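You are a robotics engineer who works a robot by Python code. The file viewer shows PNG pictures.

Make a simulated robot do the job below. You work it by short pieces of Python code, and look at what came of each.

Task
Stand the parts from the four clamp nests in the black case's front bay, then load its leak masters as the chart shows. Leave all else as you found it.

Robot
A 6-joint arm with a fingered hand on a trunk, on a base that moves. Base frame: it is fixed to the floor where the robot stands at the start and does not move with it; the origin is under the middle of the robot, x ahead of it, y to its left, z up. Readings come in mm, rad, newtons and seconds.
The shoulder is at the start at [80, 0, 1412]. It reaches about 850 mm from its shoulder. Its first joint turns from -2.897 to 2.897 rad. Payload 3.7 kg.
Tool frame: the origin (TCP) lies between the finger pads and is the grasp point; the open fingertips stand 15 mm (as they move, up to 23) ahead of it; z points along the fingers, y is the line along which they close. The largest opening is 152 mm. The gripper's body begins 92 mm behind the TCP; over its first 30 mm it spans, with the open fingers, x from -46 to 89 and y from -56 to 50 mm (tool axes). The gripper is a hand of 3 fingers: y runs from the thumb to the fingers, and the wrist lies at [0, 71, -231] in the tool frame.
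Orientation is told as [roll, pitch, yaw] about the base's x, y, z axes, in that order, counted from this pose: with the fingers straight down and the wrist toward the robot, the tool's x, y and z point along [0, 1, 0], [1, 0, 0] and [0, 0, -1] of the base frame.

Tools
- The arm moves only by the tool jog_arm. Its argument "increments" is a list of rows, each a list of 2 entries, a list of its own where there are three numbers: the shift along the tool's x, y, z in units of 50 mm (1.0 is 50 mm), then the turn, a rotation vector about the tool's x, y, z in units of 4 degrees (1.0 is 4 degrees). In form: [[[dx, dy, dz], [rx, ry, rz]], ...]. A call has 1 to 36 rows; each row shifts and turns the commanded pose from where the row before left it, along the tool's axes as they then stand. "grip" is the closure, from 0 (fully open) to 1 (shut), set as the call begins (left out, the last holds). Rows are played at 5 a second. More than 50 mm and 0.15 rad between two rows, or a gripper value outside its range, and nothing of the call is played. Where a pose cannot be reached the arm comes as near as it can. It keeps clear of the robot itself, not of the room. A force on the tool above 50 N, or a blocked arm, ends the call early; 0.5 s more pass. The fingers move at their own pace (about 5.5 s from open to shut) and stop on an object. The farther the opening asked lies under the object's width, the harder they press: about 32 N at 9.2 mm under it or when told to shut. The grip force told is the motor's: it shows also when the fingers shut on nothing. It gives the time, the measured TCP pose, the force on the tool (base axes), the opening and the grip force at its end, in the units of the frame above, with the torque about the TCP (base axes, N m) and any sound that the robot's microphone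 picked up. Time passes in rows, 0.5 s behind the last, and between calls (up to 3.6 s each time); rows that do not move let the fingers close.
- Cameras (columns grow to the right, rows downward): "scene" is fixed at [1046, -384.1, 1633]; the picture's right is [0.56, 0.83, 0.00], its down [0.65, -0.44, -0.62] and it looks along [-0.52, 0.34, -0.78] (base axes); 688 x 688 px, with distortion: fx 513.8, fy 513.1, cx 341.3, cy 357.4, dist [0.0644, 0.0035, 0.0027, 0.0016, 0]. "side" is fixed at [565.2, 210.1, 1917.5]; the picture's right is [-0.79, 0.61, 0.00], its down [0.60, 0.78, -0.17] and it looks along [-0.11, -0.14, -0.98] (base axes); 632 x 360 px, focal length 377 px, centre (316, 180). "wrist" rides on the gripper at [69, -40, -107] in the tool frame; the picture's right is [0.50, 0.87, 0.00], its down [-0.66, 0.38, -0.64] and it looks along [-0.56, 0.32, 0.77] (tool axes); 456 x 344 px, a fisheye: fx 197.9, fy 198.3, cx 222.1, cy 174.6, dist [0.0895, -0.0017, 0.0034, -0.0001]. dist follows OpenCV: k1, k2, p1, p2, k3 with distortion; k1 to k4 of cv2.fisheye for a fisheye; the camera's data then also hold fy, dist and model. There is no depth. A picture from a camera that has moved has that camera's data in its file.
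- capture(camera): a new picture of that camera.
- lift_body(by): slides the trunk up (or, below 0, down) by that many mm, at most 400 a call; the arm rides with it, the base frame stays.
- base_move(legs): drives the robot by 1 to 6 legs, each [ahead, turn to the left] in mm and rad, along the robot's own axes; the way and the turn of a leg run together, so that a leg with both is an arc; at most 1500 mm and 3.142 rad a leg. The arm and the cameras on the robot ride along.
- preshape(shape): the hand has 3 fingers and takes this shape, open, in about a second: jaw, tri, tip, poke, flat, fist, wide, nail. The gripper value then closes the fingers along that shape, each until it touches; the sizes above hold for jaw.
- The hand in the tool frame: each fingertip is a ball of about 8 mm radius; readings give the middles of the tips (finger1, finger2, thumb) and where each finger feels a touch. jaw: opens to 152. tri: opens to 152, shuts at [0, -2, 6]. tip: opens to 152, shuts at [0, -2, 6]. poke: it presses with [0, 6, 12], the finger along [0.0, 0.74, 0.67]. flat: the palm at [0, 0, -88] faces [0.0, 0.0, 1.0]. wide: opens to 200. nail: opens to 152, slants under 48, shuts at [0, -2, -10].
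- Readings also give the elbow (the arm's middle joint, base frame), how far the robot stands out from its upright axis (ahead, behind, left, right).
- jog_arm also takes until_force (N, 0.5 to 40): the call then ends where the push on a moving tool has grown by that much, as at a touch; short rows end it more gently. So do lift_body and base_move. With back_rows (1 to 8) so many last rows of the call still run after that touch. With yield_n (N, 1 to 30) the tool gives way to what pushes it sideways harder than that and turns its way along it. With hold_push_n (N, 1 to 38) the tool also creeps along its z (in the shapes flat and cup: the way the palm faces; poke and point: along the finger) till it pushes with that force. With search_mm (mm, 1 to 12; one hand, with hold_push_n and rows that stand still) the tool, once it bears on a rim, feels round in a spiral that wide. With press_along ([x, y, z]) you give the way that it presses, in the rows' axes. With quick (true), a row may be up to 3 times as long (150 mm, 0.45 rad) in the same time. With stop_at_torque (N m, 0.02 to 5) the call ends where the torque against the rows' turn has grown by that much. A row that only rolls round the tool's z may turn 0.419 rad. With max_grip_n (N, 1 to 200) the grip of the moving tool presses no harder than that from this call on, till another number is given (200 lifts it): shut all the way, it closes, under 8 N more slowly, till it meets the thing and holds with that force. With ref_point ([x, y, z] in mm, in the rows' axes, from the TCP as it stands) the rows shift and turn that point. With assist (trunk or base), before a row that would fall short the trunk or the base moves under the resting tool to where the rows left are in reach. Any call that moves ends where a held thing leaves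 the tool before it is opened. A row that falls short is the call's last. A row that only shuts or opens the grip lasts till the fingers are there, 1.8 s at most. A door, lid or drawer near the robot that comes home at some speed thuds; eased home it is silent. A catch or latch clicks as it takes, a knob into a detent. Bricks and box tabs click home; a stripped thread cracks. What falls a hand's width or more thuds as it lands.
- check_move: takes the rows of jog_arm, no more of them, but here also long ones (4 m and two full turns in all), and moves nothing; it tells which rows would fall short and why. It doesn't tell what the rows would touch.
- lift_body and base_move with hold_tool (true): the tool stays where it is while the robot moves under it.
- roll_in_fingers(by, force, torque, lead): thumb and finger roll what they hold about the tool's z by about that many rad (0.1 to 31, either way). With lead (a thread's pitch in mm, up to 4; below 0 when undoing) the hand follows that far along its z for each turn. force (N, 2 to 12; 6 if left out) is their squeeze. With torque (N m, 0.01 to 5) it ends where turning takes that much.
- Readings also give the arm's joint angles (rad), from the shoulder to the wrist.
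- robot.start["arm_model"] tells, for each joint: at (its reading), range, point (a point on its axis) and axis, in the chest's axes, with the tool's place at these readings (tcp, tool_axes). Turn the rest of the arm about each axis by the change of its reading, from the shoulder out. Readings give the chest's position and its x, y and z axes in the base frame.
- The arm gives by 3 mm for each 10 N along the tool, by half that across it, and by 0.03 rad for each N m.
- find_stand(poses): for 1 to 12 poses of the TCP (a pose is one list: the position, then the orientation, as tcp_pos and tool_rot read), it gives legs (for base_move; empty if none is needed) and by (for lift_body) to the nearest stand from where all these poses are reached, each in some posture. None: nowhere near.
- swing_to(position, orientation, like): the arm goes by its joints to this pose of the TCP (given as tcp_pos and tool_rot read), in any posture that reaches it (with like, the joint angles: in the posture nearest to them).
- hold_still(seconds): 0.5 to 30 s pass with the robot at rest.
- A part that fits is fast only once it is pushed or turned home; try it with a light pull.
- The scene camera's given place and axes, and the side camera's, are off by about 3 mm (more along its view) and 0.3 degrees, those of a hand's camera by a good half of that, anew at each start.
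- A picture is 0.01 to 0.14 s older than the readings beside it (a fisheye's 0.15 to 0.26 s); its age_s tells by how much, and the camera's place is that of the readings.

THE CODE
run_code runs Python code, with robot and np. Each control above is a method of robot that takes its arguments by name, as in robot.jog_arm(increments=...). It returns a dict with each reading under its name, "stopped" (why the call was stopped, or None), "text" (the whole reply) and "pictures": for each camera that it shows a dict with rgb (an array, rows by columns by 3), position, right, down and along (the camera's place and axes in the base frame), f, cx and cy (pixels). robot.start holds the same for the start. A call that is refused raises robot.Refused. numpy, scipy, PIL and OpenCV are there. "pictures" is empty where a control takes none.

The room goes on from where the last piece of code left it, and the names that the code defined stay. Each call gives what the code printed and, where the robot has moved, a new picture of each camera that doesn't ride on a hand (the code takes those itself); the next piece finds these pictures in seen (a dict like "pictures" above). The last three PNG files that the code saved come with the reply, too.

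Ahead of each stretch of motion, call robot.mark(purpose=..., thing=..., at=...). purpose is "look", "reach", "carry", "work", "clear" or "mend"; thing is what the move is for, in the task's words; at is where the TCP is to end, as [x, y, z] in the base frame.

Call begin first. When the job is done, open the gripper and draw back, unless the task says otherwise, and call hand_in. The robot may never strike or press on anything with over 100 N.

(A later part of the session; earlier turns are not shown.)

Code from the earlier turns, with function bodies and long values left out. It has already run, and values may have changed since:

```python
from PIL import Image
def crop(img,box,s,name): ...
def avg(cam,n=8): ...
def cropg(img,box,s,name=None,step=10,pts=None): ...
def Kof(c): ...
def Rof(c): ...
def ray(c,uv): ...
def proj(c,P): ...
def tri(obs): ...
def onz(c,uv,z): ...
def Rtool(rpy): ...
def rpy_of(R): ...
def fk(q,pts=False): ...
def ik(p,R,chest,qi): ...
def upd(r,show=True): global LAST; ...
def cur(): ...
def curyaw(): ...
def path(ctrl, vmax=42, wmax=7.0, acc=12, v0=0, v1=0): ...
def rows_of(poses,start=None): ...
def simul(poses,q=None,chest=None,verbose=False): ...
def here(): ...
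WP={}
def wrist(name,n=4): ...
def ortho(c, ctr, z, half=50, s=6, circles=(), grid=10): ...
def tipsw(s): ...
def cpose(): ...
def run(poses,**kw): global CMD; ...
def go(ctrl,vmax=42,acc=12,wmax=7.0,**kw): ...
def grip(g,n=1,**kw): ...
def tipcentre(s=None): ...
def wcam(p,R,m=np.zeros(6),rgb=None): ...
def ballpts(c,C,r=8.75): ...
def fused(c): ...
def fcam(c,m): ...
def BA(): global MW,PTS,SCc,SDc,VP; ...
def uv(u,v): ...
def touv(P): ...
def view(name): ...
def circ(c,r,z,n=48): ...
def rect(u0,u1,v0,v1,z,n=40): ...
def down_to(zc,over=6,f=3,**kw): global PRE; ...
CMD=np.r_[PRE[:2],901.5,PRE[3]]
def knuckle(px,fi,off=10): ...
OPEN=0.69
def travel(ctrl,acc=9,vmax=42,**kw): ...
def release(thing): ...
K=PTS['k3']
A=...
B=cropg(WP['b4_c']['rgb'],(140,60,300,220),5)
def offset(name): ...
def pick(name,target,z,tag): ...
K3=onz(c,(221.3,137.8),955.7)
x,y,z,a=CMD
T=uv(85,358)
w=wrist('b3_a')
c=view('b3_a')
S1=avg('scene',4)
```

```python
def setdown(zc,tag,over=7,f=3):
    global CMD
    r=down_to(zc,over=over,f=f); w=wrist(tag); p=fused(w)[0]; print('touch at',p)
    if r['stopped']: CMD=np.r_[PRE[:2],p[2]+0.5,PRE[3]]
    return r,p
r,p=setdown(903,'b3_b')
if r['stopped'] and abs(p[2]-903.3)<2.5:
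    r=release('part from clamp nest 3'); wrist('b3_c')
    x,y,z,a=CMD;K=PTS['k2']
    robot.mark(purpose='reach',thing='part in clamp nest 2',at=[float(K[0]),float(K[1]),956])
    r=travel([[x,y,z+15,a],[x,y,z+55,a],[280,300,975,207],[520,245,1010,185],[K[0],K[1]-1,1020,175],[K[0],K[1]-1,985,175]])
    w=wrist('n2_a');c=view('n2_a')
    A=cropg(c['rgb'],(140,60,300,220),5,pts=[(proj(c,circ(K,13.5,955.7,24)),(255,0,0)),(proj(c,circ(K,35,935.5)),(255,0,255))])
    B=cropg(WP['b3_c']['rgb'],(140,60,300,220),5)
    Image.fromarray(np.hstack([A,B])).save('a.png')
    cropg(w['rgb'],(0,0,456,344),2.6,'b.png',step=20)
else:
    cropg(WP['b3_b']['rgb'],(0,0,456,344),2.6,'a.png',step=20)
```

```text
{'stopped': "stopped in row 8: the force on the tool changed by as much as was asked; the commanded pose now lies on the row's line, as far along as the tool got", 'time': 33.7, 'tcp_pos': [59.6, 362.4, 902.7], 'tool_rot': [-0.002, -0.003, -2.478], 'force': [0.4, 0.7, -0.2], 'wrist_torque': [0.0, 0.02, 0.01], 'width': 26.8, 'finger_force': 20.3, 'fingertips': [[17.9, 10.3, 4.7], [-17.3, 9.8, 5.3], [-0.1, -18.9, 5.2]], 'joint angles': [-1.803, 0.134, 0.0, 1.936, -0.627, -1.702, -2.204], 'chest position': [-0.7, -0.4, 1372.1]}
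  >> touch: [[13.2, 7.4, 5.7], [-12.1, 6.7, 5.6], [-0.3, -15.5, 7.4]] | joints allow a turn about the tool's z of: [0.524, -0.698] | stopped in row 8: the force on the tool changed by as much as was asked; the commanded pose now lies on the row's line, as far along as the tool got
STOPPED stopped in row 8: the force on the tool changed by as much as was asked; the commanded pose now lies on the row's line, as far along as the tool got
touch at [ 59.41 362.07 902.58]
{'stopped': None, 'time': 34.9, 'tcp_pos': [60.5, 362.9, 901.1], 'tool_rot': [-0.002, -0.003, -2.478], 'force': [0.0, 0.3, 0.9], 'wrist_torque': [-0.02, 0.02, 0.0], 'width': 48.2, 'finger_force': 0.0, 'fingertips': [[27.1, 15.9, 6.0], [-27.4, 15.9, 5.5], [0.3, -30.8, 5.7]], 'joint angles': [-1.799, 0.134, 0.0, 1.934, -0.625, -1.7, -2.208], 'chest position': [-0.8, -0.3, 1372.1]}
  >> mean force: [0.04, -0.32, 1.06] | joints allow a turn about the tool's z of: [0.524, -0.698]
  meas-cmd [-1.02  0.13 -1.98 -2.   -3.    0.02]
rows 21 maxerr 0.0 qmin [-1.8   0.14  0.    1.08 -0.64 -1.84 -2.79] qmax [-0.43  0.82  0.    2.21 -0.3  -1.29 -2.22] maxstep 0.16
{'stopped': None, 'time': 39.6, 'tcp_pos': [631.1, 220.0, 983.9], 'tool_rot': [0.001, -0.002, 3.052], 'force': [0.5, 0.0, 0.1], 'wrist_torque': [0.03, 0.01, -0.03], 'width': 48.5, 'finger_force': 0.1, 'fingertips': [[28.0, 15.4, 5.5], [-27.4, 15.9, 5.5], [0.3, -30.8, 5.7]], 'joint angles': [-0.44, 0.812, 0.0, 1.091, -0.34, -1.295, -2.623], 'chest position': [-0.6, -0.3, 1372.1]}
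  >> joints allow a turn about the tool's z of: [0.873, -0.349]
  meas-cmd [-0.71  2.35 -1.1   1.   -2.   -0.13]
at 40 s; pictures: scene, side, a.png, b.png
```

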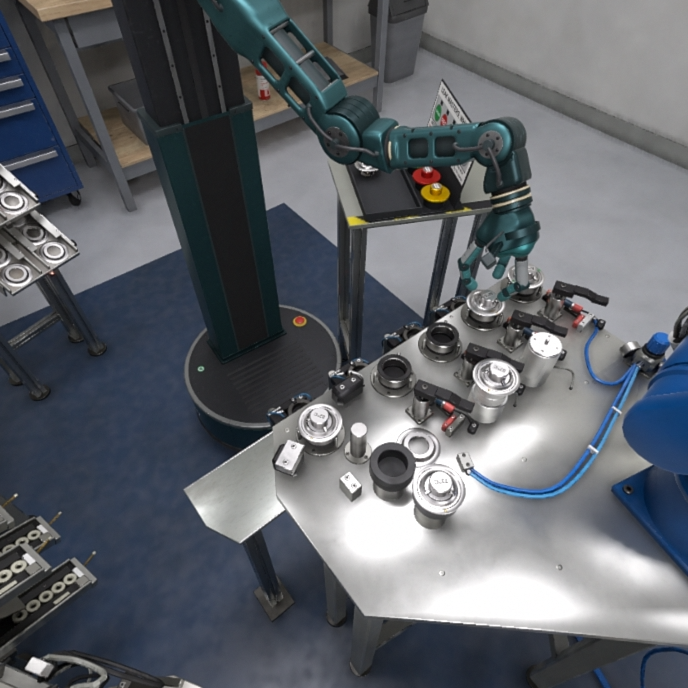

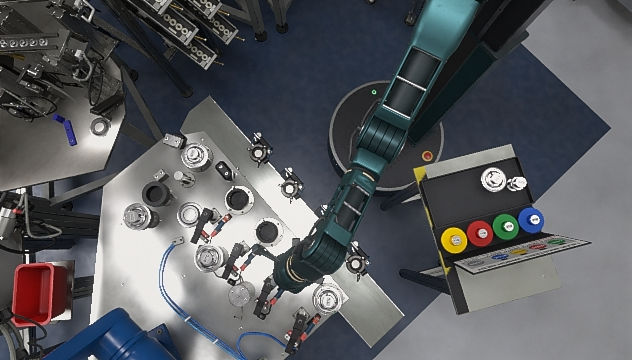

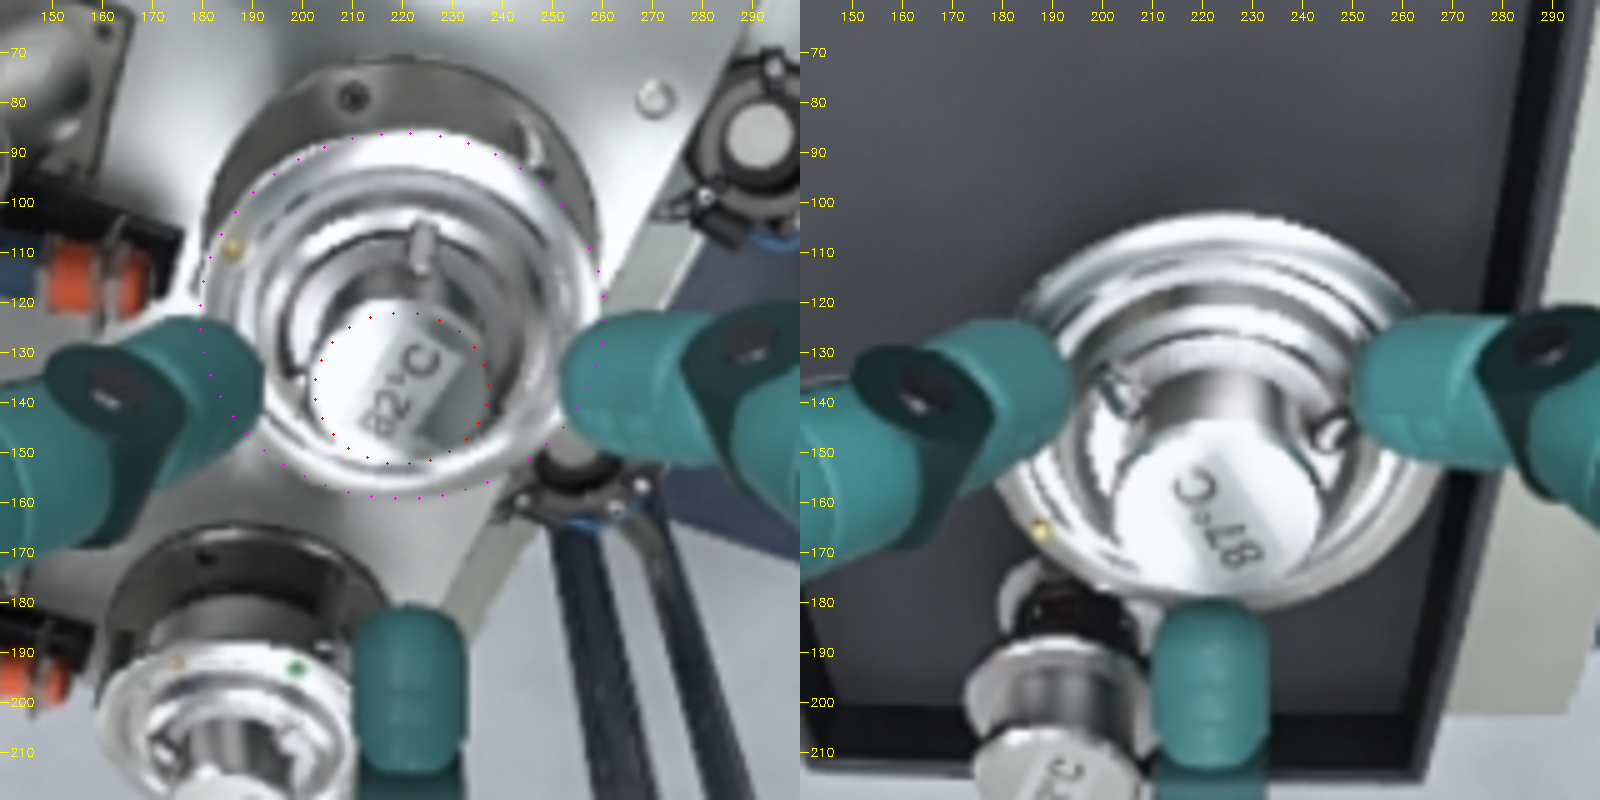

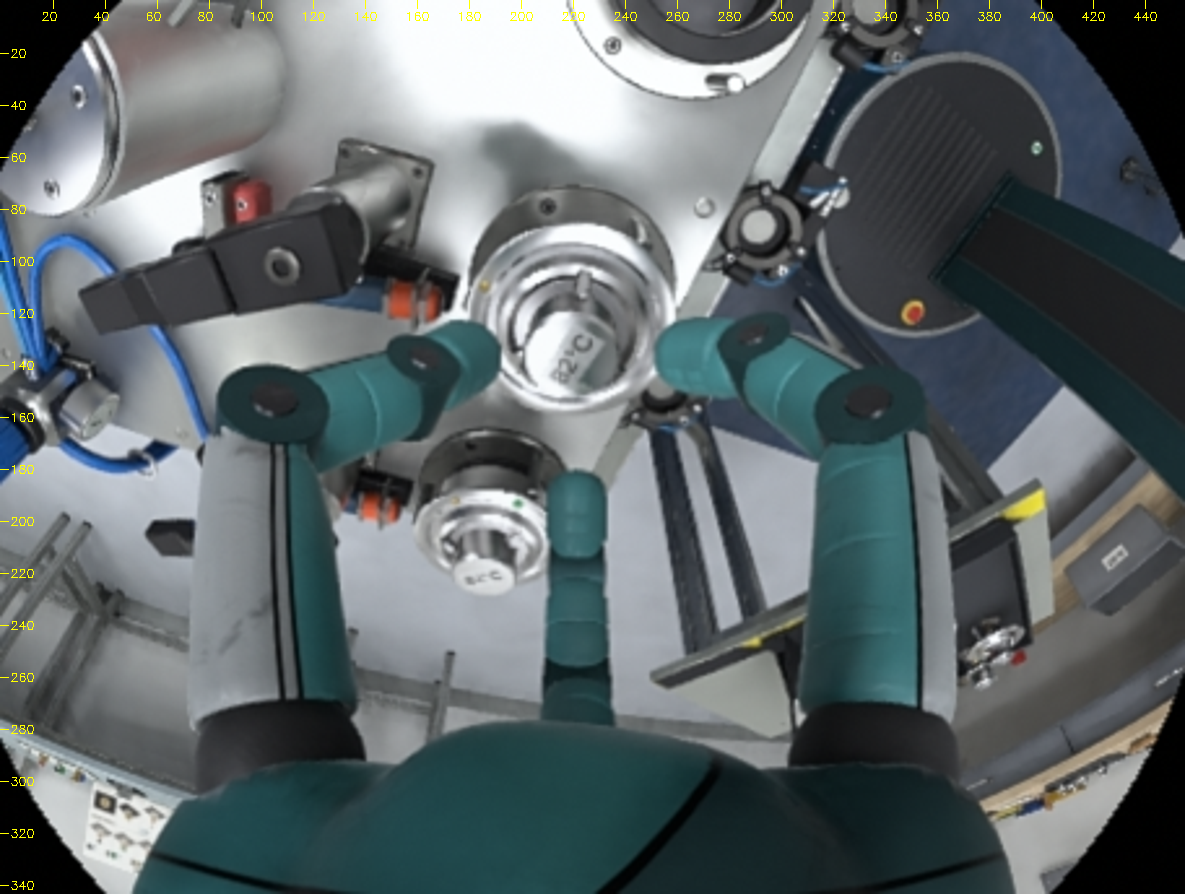

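```python
print(onz(c,(219.5,136.6),955.7),proj(c,PTS['k2']))
r=pick('n2_a',(632.2,218.0),955.5,'n2')
```

```text
[632.44 217.76 955.7 ] [[219.77 137.8 ]]
off [-1.72  2.61 -1.17]
{'stopped': None, 'time': 40.8, 'tcp_pos': [634.0, 214.6, 954.1], 'tool_rot': [0.001, -0.002, 3.054], 'force': [0.0, -0.6, 0.6], 'wrist_torque': [-0.01, 0.03, 0.02], 'width': 48.5, 'finger_force': 0.0, 'fingertips': [[28.0, 15.4, 5.5], [-27.4, 15.9, 5.5], [0.3, -30.8, 5.7]], 'joint angles': [-0.428, 0.801, 0.0, 1.004, -0.346, -1.197, -2.601], 'chest position': [-0.6, -0.3, 1372.1]}
  >> joints allow a turn about the tool's z of: [0.698, -0.349]
  meas-cmd [ 0.08 -0.79 -2.57  1.   -2.   -0.02]
{'stopped': None, 'time': 42.7, 'tcp_pos': [633.9, 214.7, 955.9], 'tool_rot': [-0.001, -0.002, 3.054], 'force': [-1.4, -1.0, 0.6], 'wrist_torque': [0.04, -0.02, 0.0], 'width': 27.6, 'finger_force': 11.6, 'fingertips': [[16.6, 10.3, 4.5], [-20.6, 12.7, 5.3], [-0.8, -16.3, 5.5]], 'joint angles': [-0.428, 0.801, 0.0, 1.007, -0.344, -1.199, -2.602], 'chest position': [-0.9, -0.6, 1372.1]}
  >> mean force: [0.04, -0.15, 0.75] | touch: [[11.0, 7.3, 5.6], [-17.4, 9.0, 5.8], [-1.0, -12.8, 7.2]] | joints allow a turn about the tool's z of: [0.698, -0.349]
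  meas-cmd [-0.02 -0.69 -0.77 -1.   -2.   -0.02]
[-2.5   3.8  20.17] [633.93 214.69 954.88] [633.32 214.62 956.05]
at 43 s; pictures: scene, side, a.png
```

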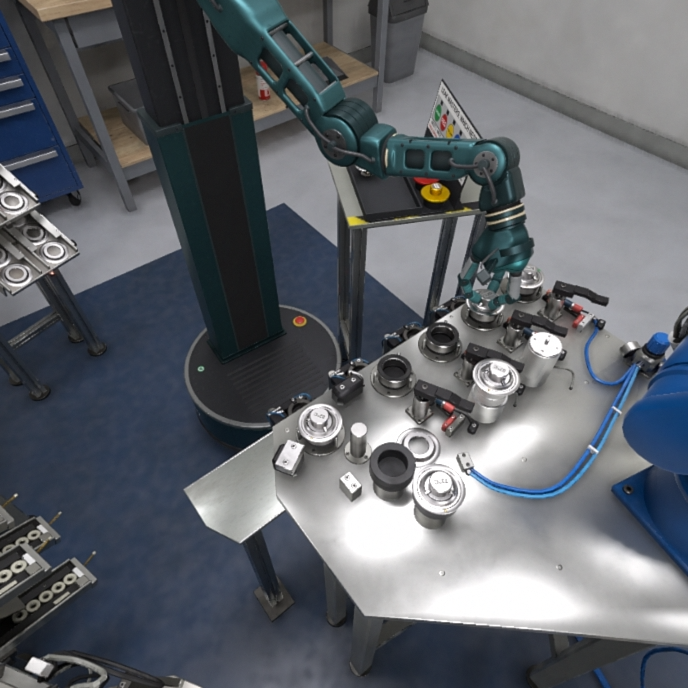

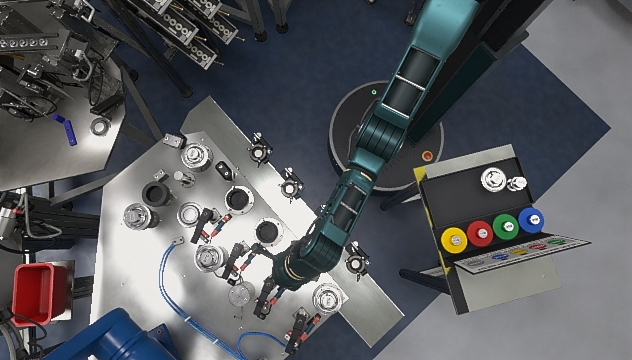

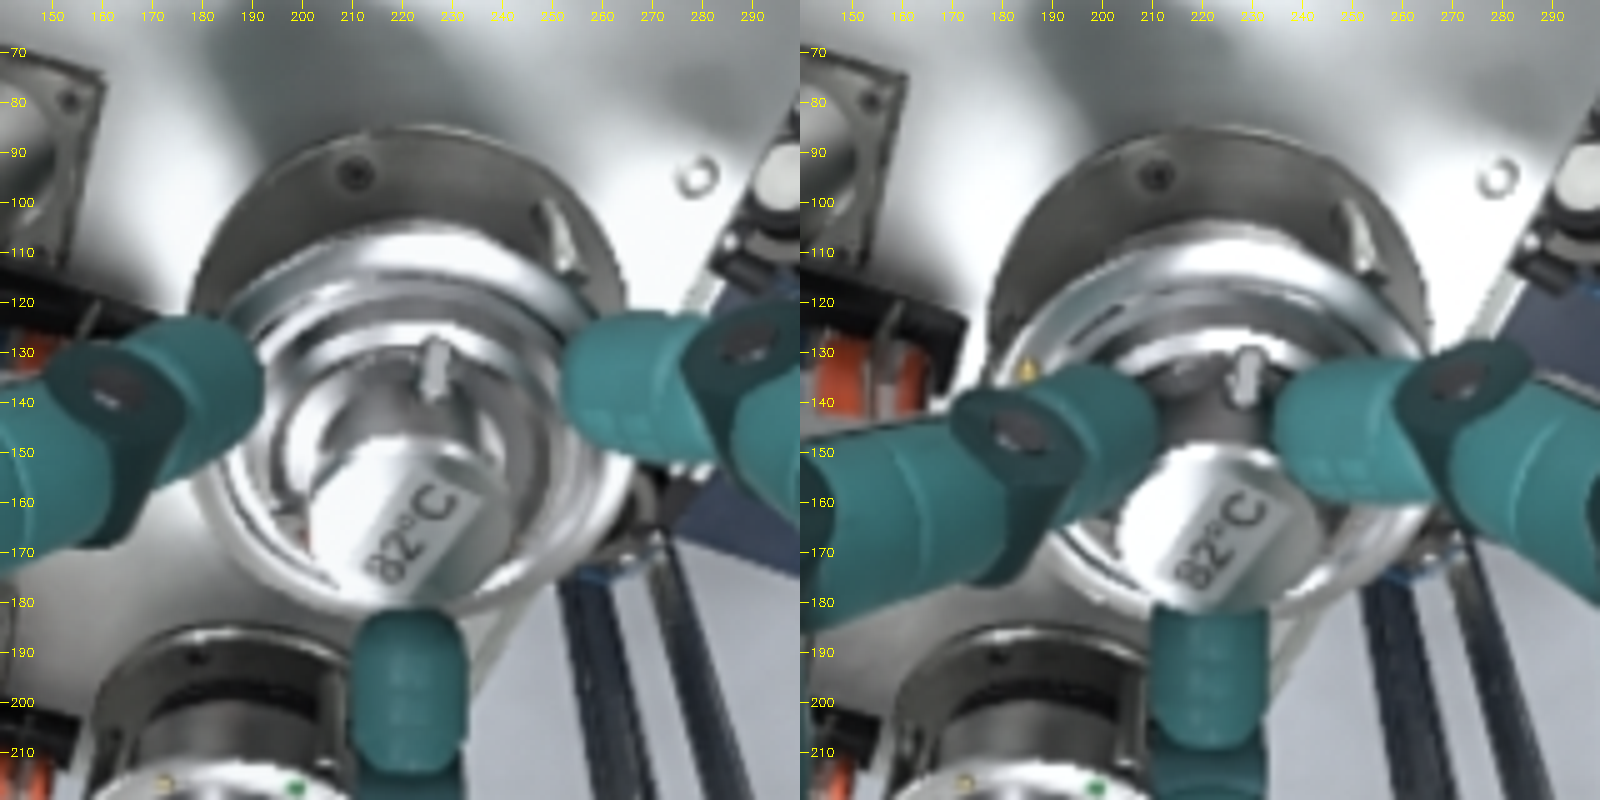

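```python
x,y,z,a=CMD;T=uv(8,392)
robot.mark(purpose='carry',thing='part from clamp nest 2 to the front bay',at=T+[902])
r=travel([[x,y,z+22,a],[x,y,z+60,a],[450,265,1010,194],[270,315,990,207],T+[975,212],T+[918,212]],acc=8)
w=wrist('b2_a');c=view('b2_a')
cropg(w['rgb'],(0,0,456,344),2.6,'a.png',step=20,pts=[(proj(c,rect(-106,174,311,442,857.5)),(255,0,0))])
S1=avg('scene',4);cropg(S1['rgb'],(320,80,480,235),6,'b.png');print(tipcentre())
```

```text
rows 20 maxerr 0.0 qmin [-1.55  0.15  0.    1.01 -0.57 -1.84 -2.82] qmax [-0.43  0.83  0.    2.18 -0.28 -1.21 -2.34] maxstep 0.18
{'stopped': None, 'time': 47.2, 'tcp_pos': [146.1, 363.9, 915.0], 'tool_rot': [-0.002, -0.002, -2.582], 'force': [-1.6, 0.3, -1.0], 'wrist_torque': [0.02, -0.02, 0.03], 'width': 26.6, 'finger_force': 19.7, 'fingertips': [[15.9, 9.0, 5.1], [-19.4, 12.1, 4.7], [-0.9, -16.1, 4.9]], 'joint angles': [-1.552, 0.145, 0.0, 1.976, -0.569, -1.672, -2.339], 'chest position': [-0.7, -0.2, 1372.1]}
  >> touch: [[11.1, 7.8, 5.0], [-16.2, 9.1, 5.0], [-0.6, -12.5, 6.6]] | joints allow a turn about the tool's z of: [0.524, -0.698]
  meas-cmd [ 0.41 -0.11 -3.   -2.   -2.    0.06]
[-2.41  3.08 19.24]
at 47 s; pictures: scene, side, a.png, b.png
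```

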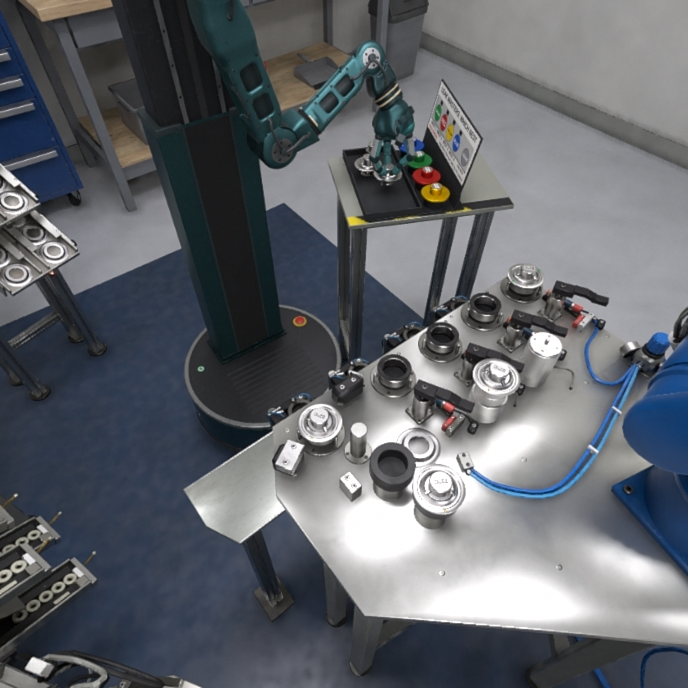

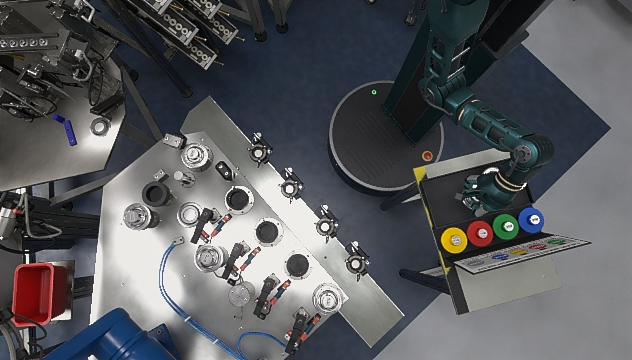

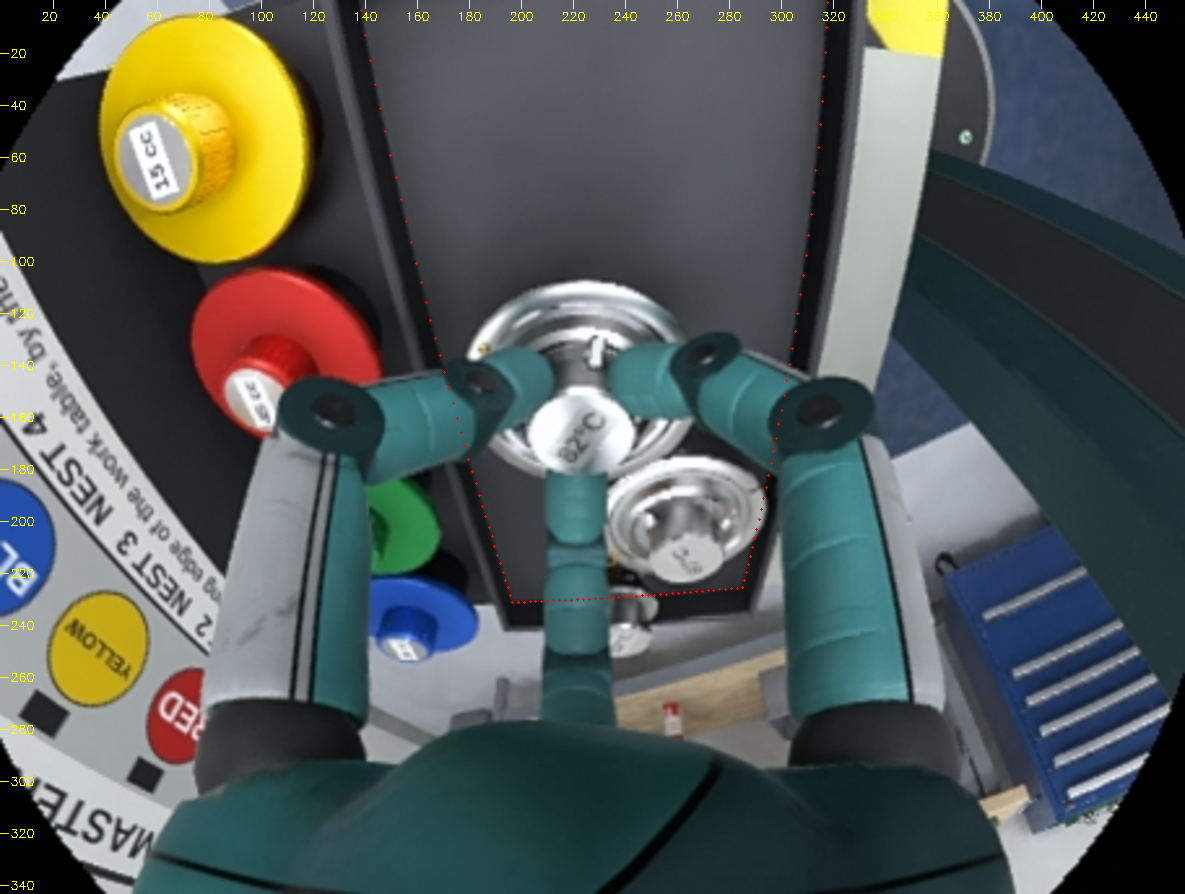

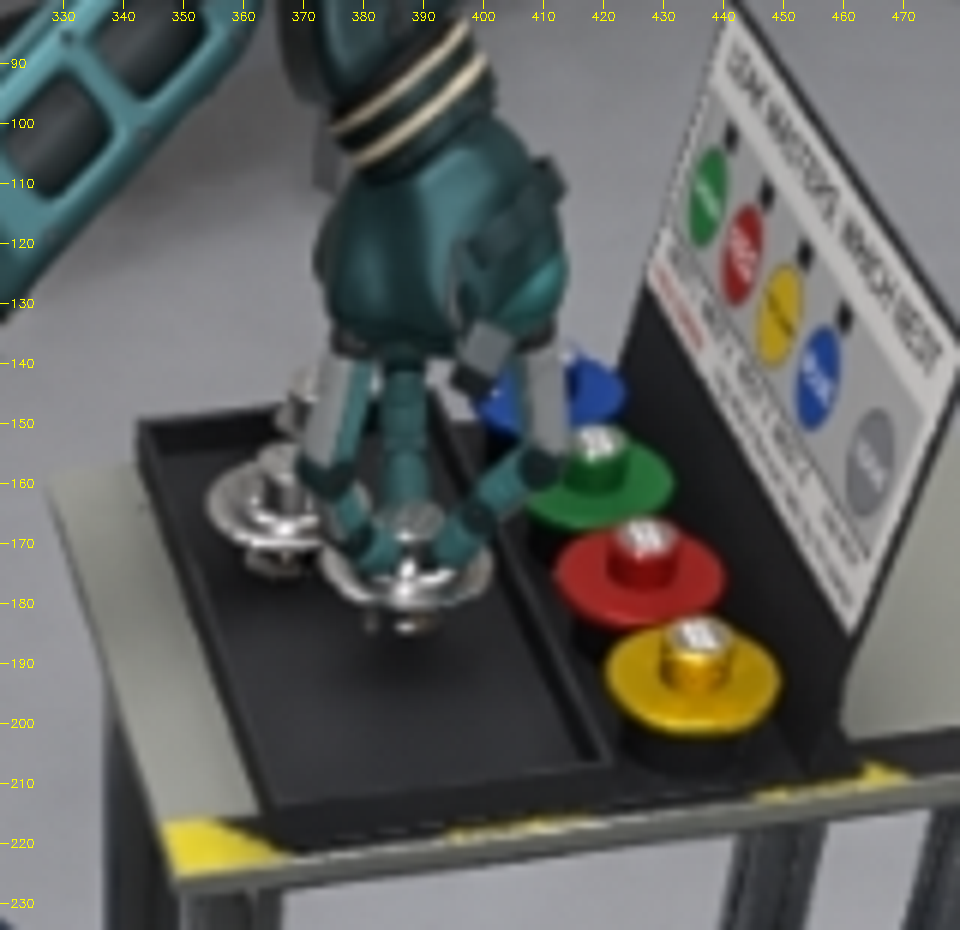

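```python
r,p=setdown(903,'b2_b')
if r['stopped'] and abs(p[2]-902.3)<2.5:
    r=release('part from clamp nest 2'); wrist('b2_c')
    x,y,z,a=CMD;K=PTS['k1']
    robot.mark(purpose='reach',thing='part in clamp nest 1',at=[float(K[0]),float(K[1]),956])
    r=travel([[x,y,z+15,a],[x,y,z+55,a],[380,335,1000,203],[K[0],K[1]-0.7,1020,193],[K[0],K[1]-0.7,985,193]])
    w=wrist('n1_a');c=view('n1_a')
    A=cropg(c['rgb'],(140,60,300,220),5,pts=[(proj(c,circ(K,13.5,955.7,24)),(255,0,0)),(proj(c,circ(K,35,935.5)),(255,0,255))])
    B=cropg(WP['b2_c']['rgb'],(140,60,300,220),5)
    Image.fromarray(np.hstack([A,B])).save('a.png')
    cropg(w['rgb'],(0,0,456,344),2.6,'b.png',step=20);print(offset('n1_a'))
else:
    cropg(WP['b2_b']['rgb'],(0,0,456,344),2.6,'a.png',step=20)
```

```text
{'stopped': "stopped in row 6: the force on the tool changed by as much as was asked; the commanded pose now lies on the row's line, as far along as the tool got", 'time': 49.0, 'tcp_pos': [145.3, 364.7, 902.4], 'tool_rot': [-0.002, 0.0, -2.582], 'force': [-0.1, -0.5, 0.9], 'wrist_torque': [0.03, -0.01, -0.02], 'width': 26.6, 'finger_force': 20.0, 'fingertips': [[15.9, 9.0, 5.1], [-19.4, 12.1, 4.7], [-0.9, -16.1, 4.9]], 'joint angles': [-1.552, 0.134, 0.0, 1.936, -0.567, -1.627, -2.311], 'chest position': [-0.7, -0.3, 1372.1]}
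  >> touch: [[11.6, 7.8, 5.0], [-16.1, 9.9, 4.7], [-1.8, -13.3, 6.5]] | joints allow a turn about the tool's z of: [0.698, -0.698] | stopped in row 6: the force on the tool changed by as much as was asked; the commanded pose now lies on the row's line, as far along as the tool got
STOPPED stopped in row 6: the force on the tool changed by as much as was asked; the commanded pose now lies on the row's line, as far along as the tool got
touch at [145.23 364.74 902.09]
{'stopped': None, 'time': 50.3, 'tcp_pos': [145.3, 364.7, 902.1], 'tool_rot': [-0.002, -0.002, -2.582], 'force': [0.0, 0.1, 0.5], 'wrist_torque': [0.03, 0.0, 0.02], 'width': 47.2, 'finger_force': 0.0, 'fingertips': [[27.5, 16.6, 5.8], [-29.4, 16.9, 5.7], [-0.8, -31.6, 5.7]], 'joint angles': [-1.552, 0.134, 0.0, 1.934, -0.567, -1.627, -2.311], 'chest position': [-0.7, -0.3, 1372.1]}
  >> mean force: [-0.06, -0.23, 0.69] | joints allow a turn about the tool's z of: [0.698, -0.698]
  meas-cmd [-0.39  0.69 -0.49 -2.   -2.    0.06]
rows 18 maxerr 0.0 qmin [-1.55  0.14  0.    0.71 -0.58 -1.77 -2.81] qmax [-0.59  0.99  0.    2.08 -0.24 -1.06 -2.32] maxstep 0.19
{'stopped': None, 'time': 54.4, 'tcp_pos': [622.9, 330.1, 984.8], 'tool_rot': [0.001, -0.002, -2.913], 'force': [-0.8, -0.1, 0.1], 'wrist_torque': [-0.01, -0.01, 0.03], 'width': 47.0, 'finger_force': 0.1, 'fingertips': [[27.5, 16.6, 5.8], [-27.2, 15.9, 6.4], [-0.8, -31.6, 5.7]], 'joint angles': [-0.588, 0.986, 0.0, 0.73, -0.262, -1.065, -2.733], 'chest position': [-0.6, -0.3, 1372.1]}
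  >> joints allow a turn about the tool's z of: [0.349, -0.175]
  meas-cmd [ 0.73 -0.66 -0.2   1.   -2.    0.1 ]
[-0.39 -0.53  0.42]
at 54 s; pictures: scene, side, a.png, b.png
```

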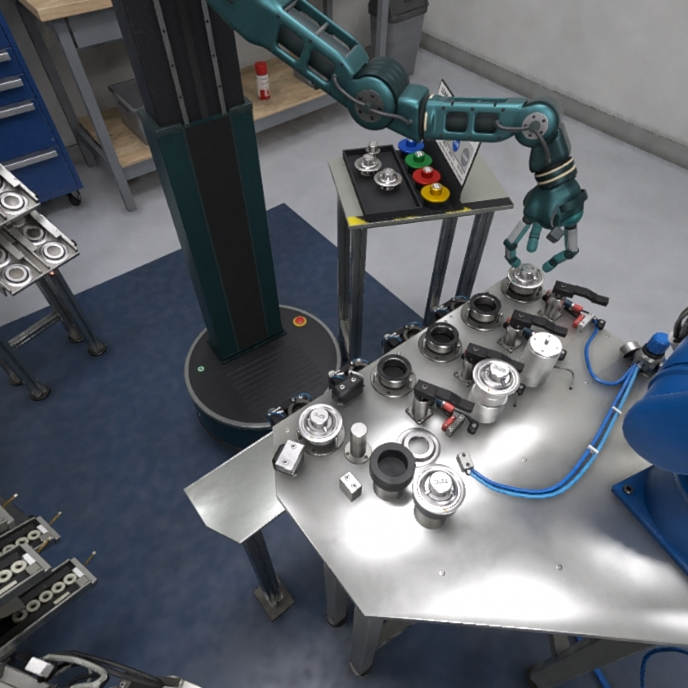

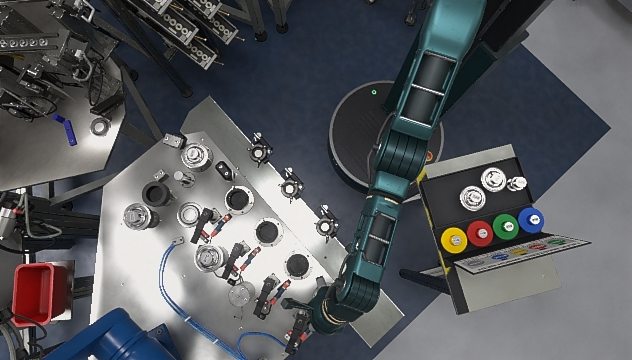

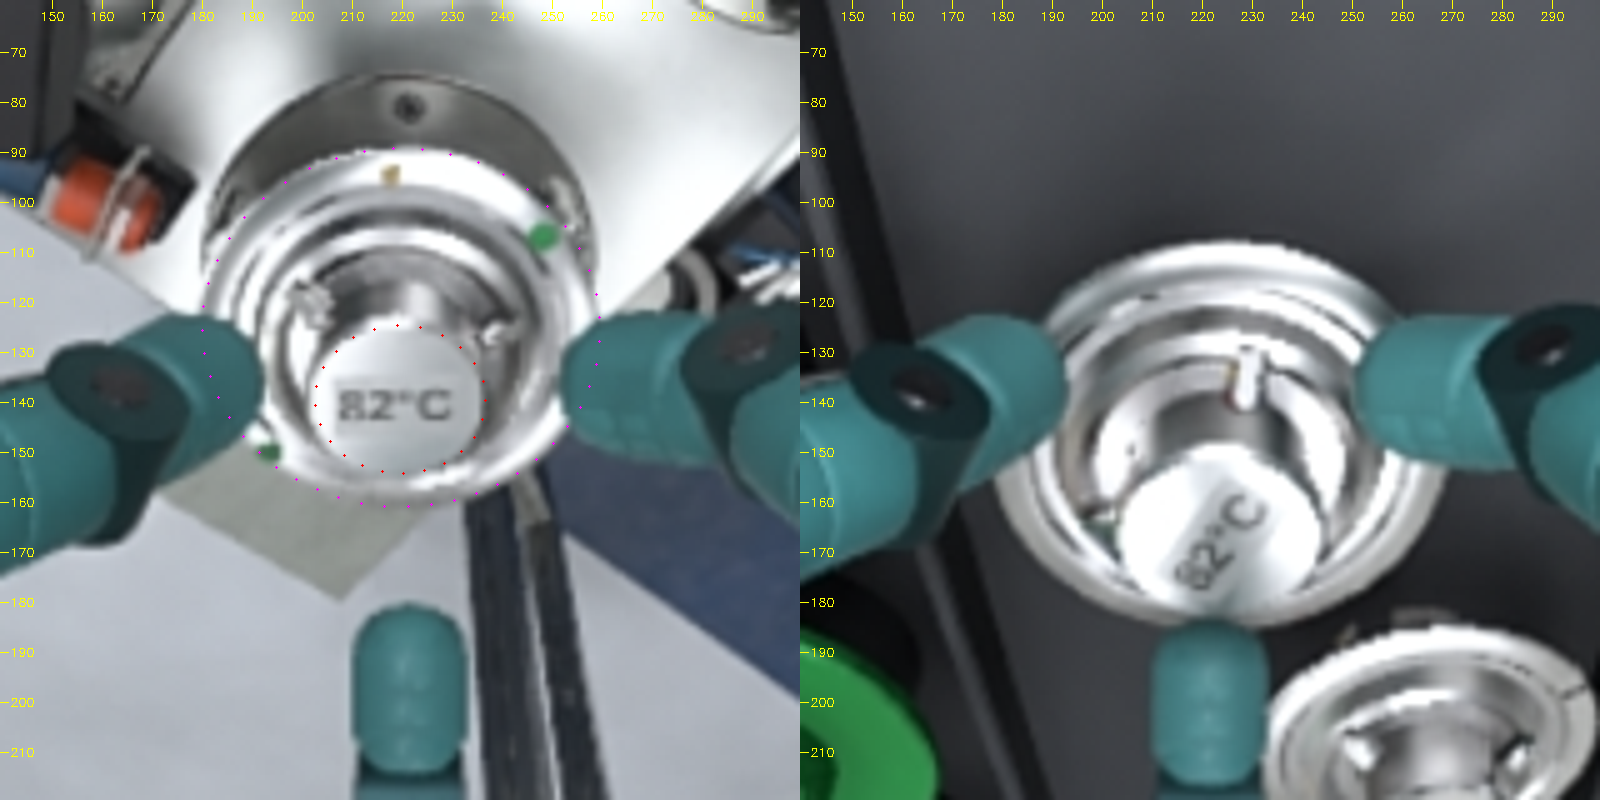

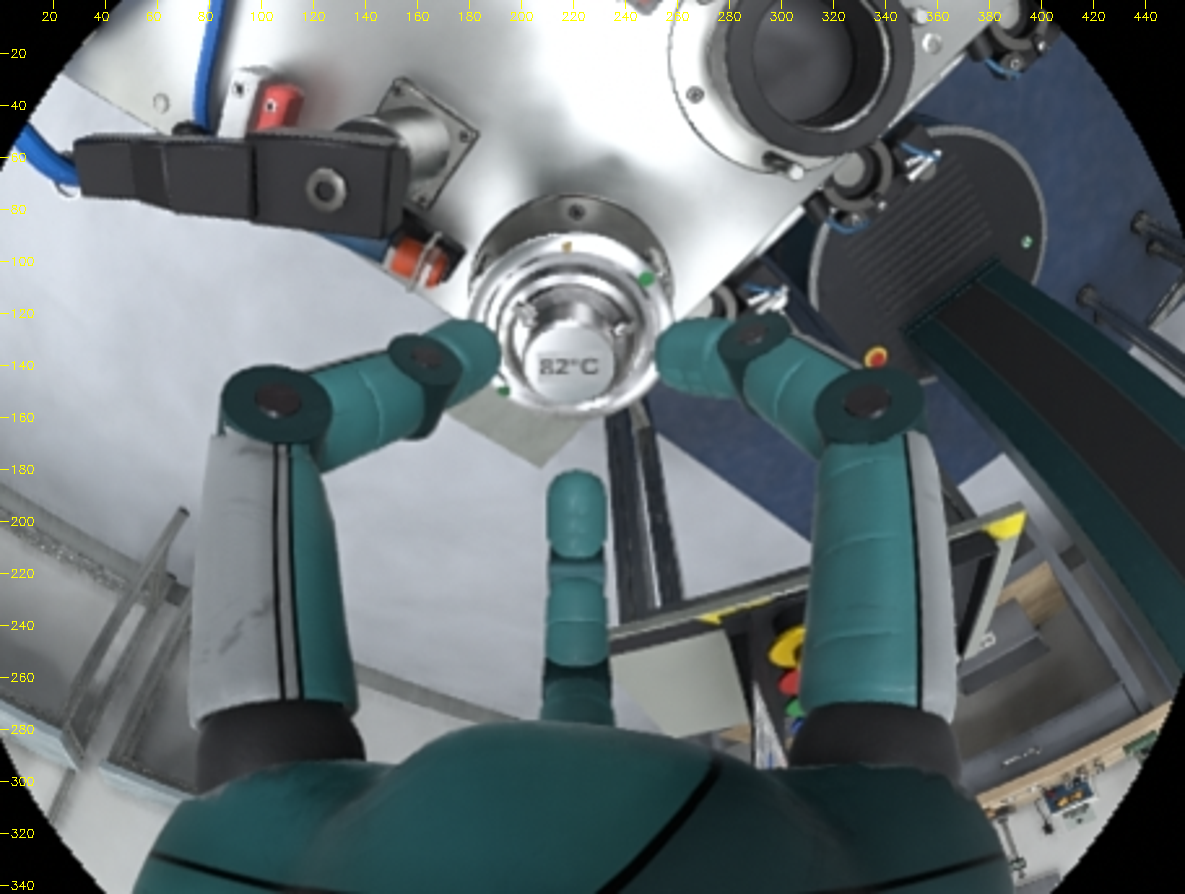

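```python
def pick(target,z,tag):
    r=go([[target[0],target[1],z+1.2,CMD[3]]],vmax=20,acc=7)
    if r['stopped'] or np.linalg.norm(r['force'])>4: raise Exception('touch on the way down')
    return close(tag)
def close(tag):
    wrist(tag+'_pre')
    r=grip(1.0,max_grip_n=20)
    wrist(tag+'_grip');print(tipcentre(),fused(WP[tag+'_pre'])[0],fused(WP[tag+'_grip'])[0])
    Image.fromarray(np.hstack([cropg(WP[tag+k]['rgb'],(140,60,300,220),5) for k in('_pre','_grip')])).save('c.png')
    return r
def held(r): return 19<r['width']<32 and r['finger_force']>4 and all(t is not None and t!='-' for t in r.get('touch',[None]))
r=pick((622.4,331.7),955.5,'n1');print(r.get('touch'))
if held(r):
    x,y,z,a=CMD;T=uv(-62,358)
    robot.mark(purpose='carry',thing='part from clamp nest 1 to the front bay',at=T+[902])
    r=travel([[x,y,z+22,a],[x,y,z+60,a],[400,320,1000,197],T+[975,200],T+[918,200]],acc=8)
    w=wrist('b1_a');c=view('b1_a')
    cropg(w['rgb'],(0,0,456,344),2.6,'a.png',step=20,pts=[(proj(c,rect(-106,174,311,442,857.5)),(255,0,0))])
    S1=avg('scene',4);cropg(S1['rgb'],(320,80,480,235),6,'b.png');print(tipcentre())
```

```text
{'stopped': None, 'time': 55.6, 'tcp_pos': [621.7, 330.5, 955.7], 'tool_rot': [0.001, -0.002, -2.913], 'force': [0.3, 0.0, -0.1], 'wrist_torque': [0.02, 0.0, -0.02], 'width': 47.0, 'finger_force': 0.2, 'fingertips': [[27.5, 16.6, 5.8], [-27.2, 15.9, 6.4], [-0.8, -31.6, 5.7]], 'joint angles': [-0.588, 1.0, 0.0, 0.59, -0.283, -0.944, -2.693], 'chest position': [-0.6, -0.3, 1372.1]}
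  >> joints allow a turn about the tool's z of: [0.175, -0.175]
  meas-cmd [-0.7 -1.2 -1.   1.  -2.   0.1]
{'stopped': None, 'time': 57.1, 'tcp_pos': [621.4, 330.6, 955.8], 'tool_rot': [-0.001, -0.002, -2.911], 'force': [-0.3, 0.2, 0.4], 'wrist_torque': [0.03, 0.0, -0.02], 'width': 26.3, 'finger_force': 7.7, 'fingertips': [[18.0, 10.1, 5.9], [-19.5, 10.9, 5.8], [0.2, -20.1, 6.0]], 'joint angles': [-0.588, 1.0, 0.0, 0.592, -0.281, -0.946, -2.695], 'chest position': [-0.7, -0.3, 1372.1]}
  >> mean force: [-0.08, 0.13, 0.45] | touch: [[12.3, 8.1, 5.6], [-14.4, 8.9, 7.8], [-0.2, -14.0, 6.1]] | joints allow a turn about the tool's z of: [0.175, -0.175]
  meas-cmd [-1.   -1.1  -0.9  -1.   -2.    0.21]
[-0.95  0.93 21.06] [621.26 330.65 956.23] [621.   330.8  956.42]
[[12.3, 8.1, 5.6], [-14.4, 8.9, 7.8], [-0.2, -14.0, 6.1]]
rows 18 maxerr 0.0 qmin [-1.39  0.04  0.    0.59 -0.6  -1.84 -2.78] qmax [-0.59  1.01  0.    2.2  -0.25 -0.95 -2.33] maxstep 0.24
{'stopped': None, 'time': 61.2, 'tcp_pos': [197.6, 306.0, 919.6], 'tool_rot': [0.0, -0.002, -2.79], 'force': [0.1, -0.6, -0.5], 'wrist_torque': [0.03, 0.01, -0.01], 'width': 25.2, 'finger_force': 19.9, 'fingertips': [[16.7, 10.3, 4.3], [-18.2, 10.5, 4.7], [0.2, -19.0, 5.6]], 'joint angles': [-1.389, 0.042, 0.0, 2.128, -0.593, -1.733, -2.334], 'chest position': [-0.6, 0.0, 1372.1]}
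  >> touch: [[12.2, 8.0, 6.2], [-13.0, 9.0, 5.5], [-0.3, -13.4, 6.0]] | joints allow a turn about the tool's z of: [0.524, -0.698]
  meas-cmd [ 0.74  0.62  1.6   0.   -2.    0.14]
[-0.8   0.86 19.89]
at 61 s; pictures: scene, side, c.png, a.png, b.png
```

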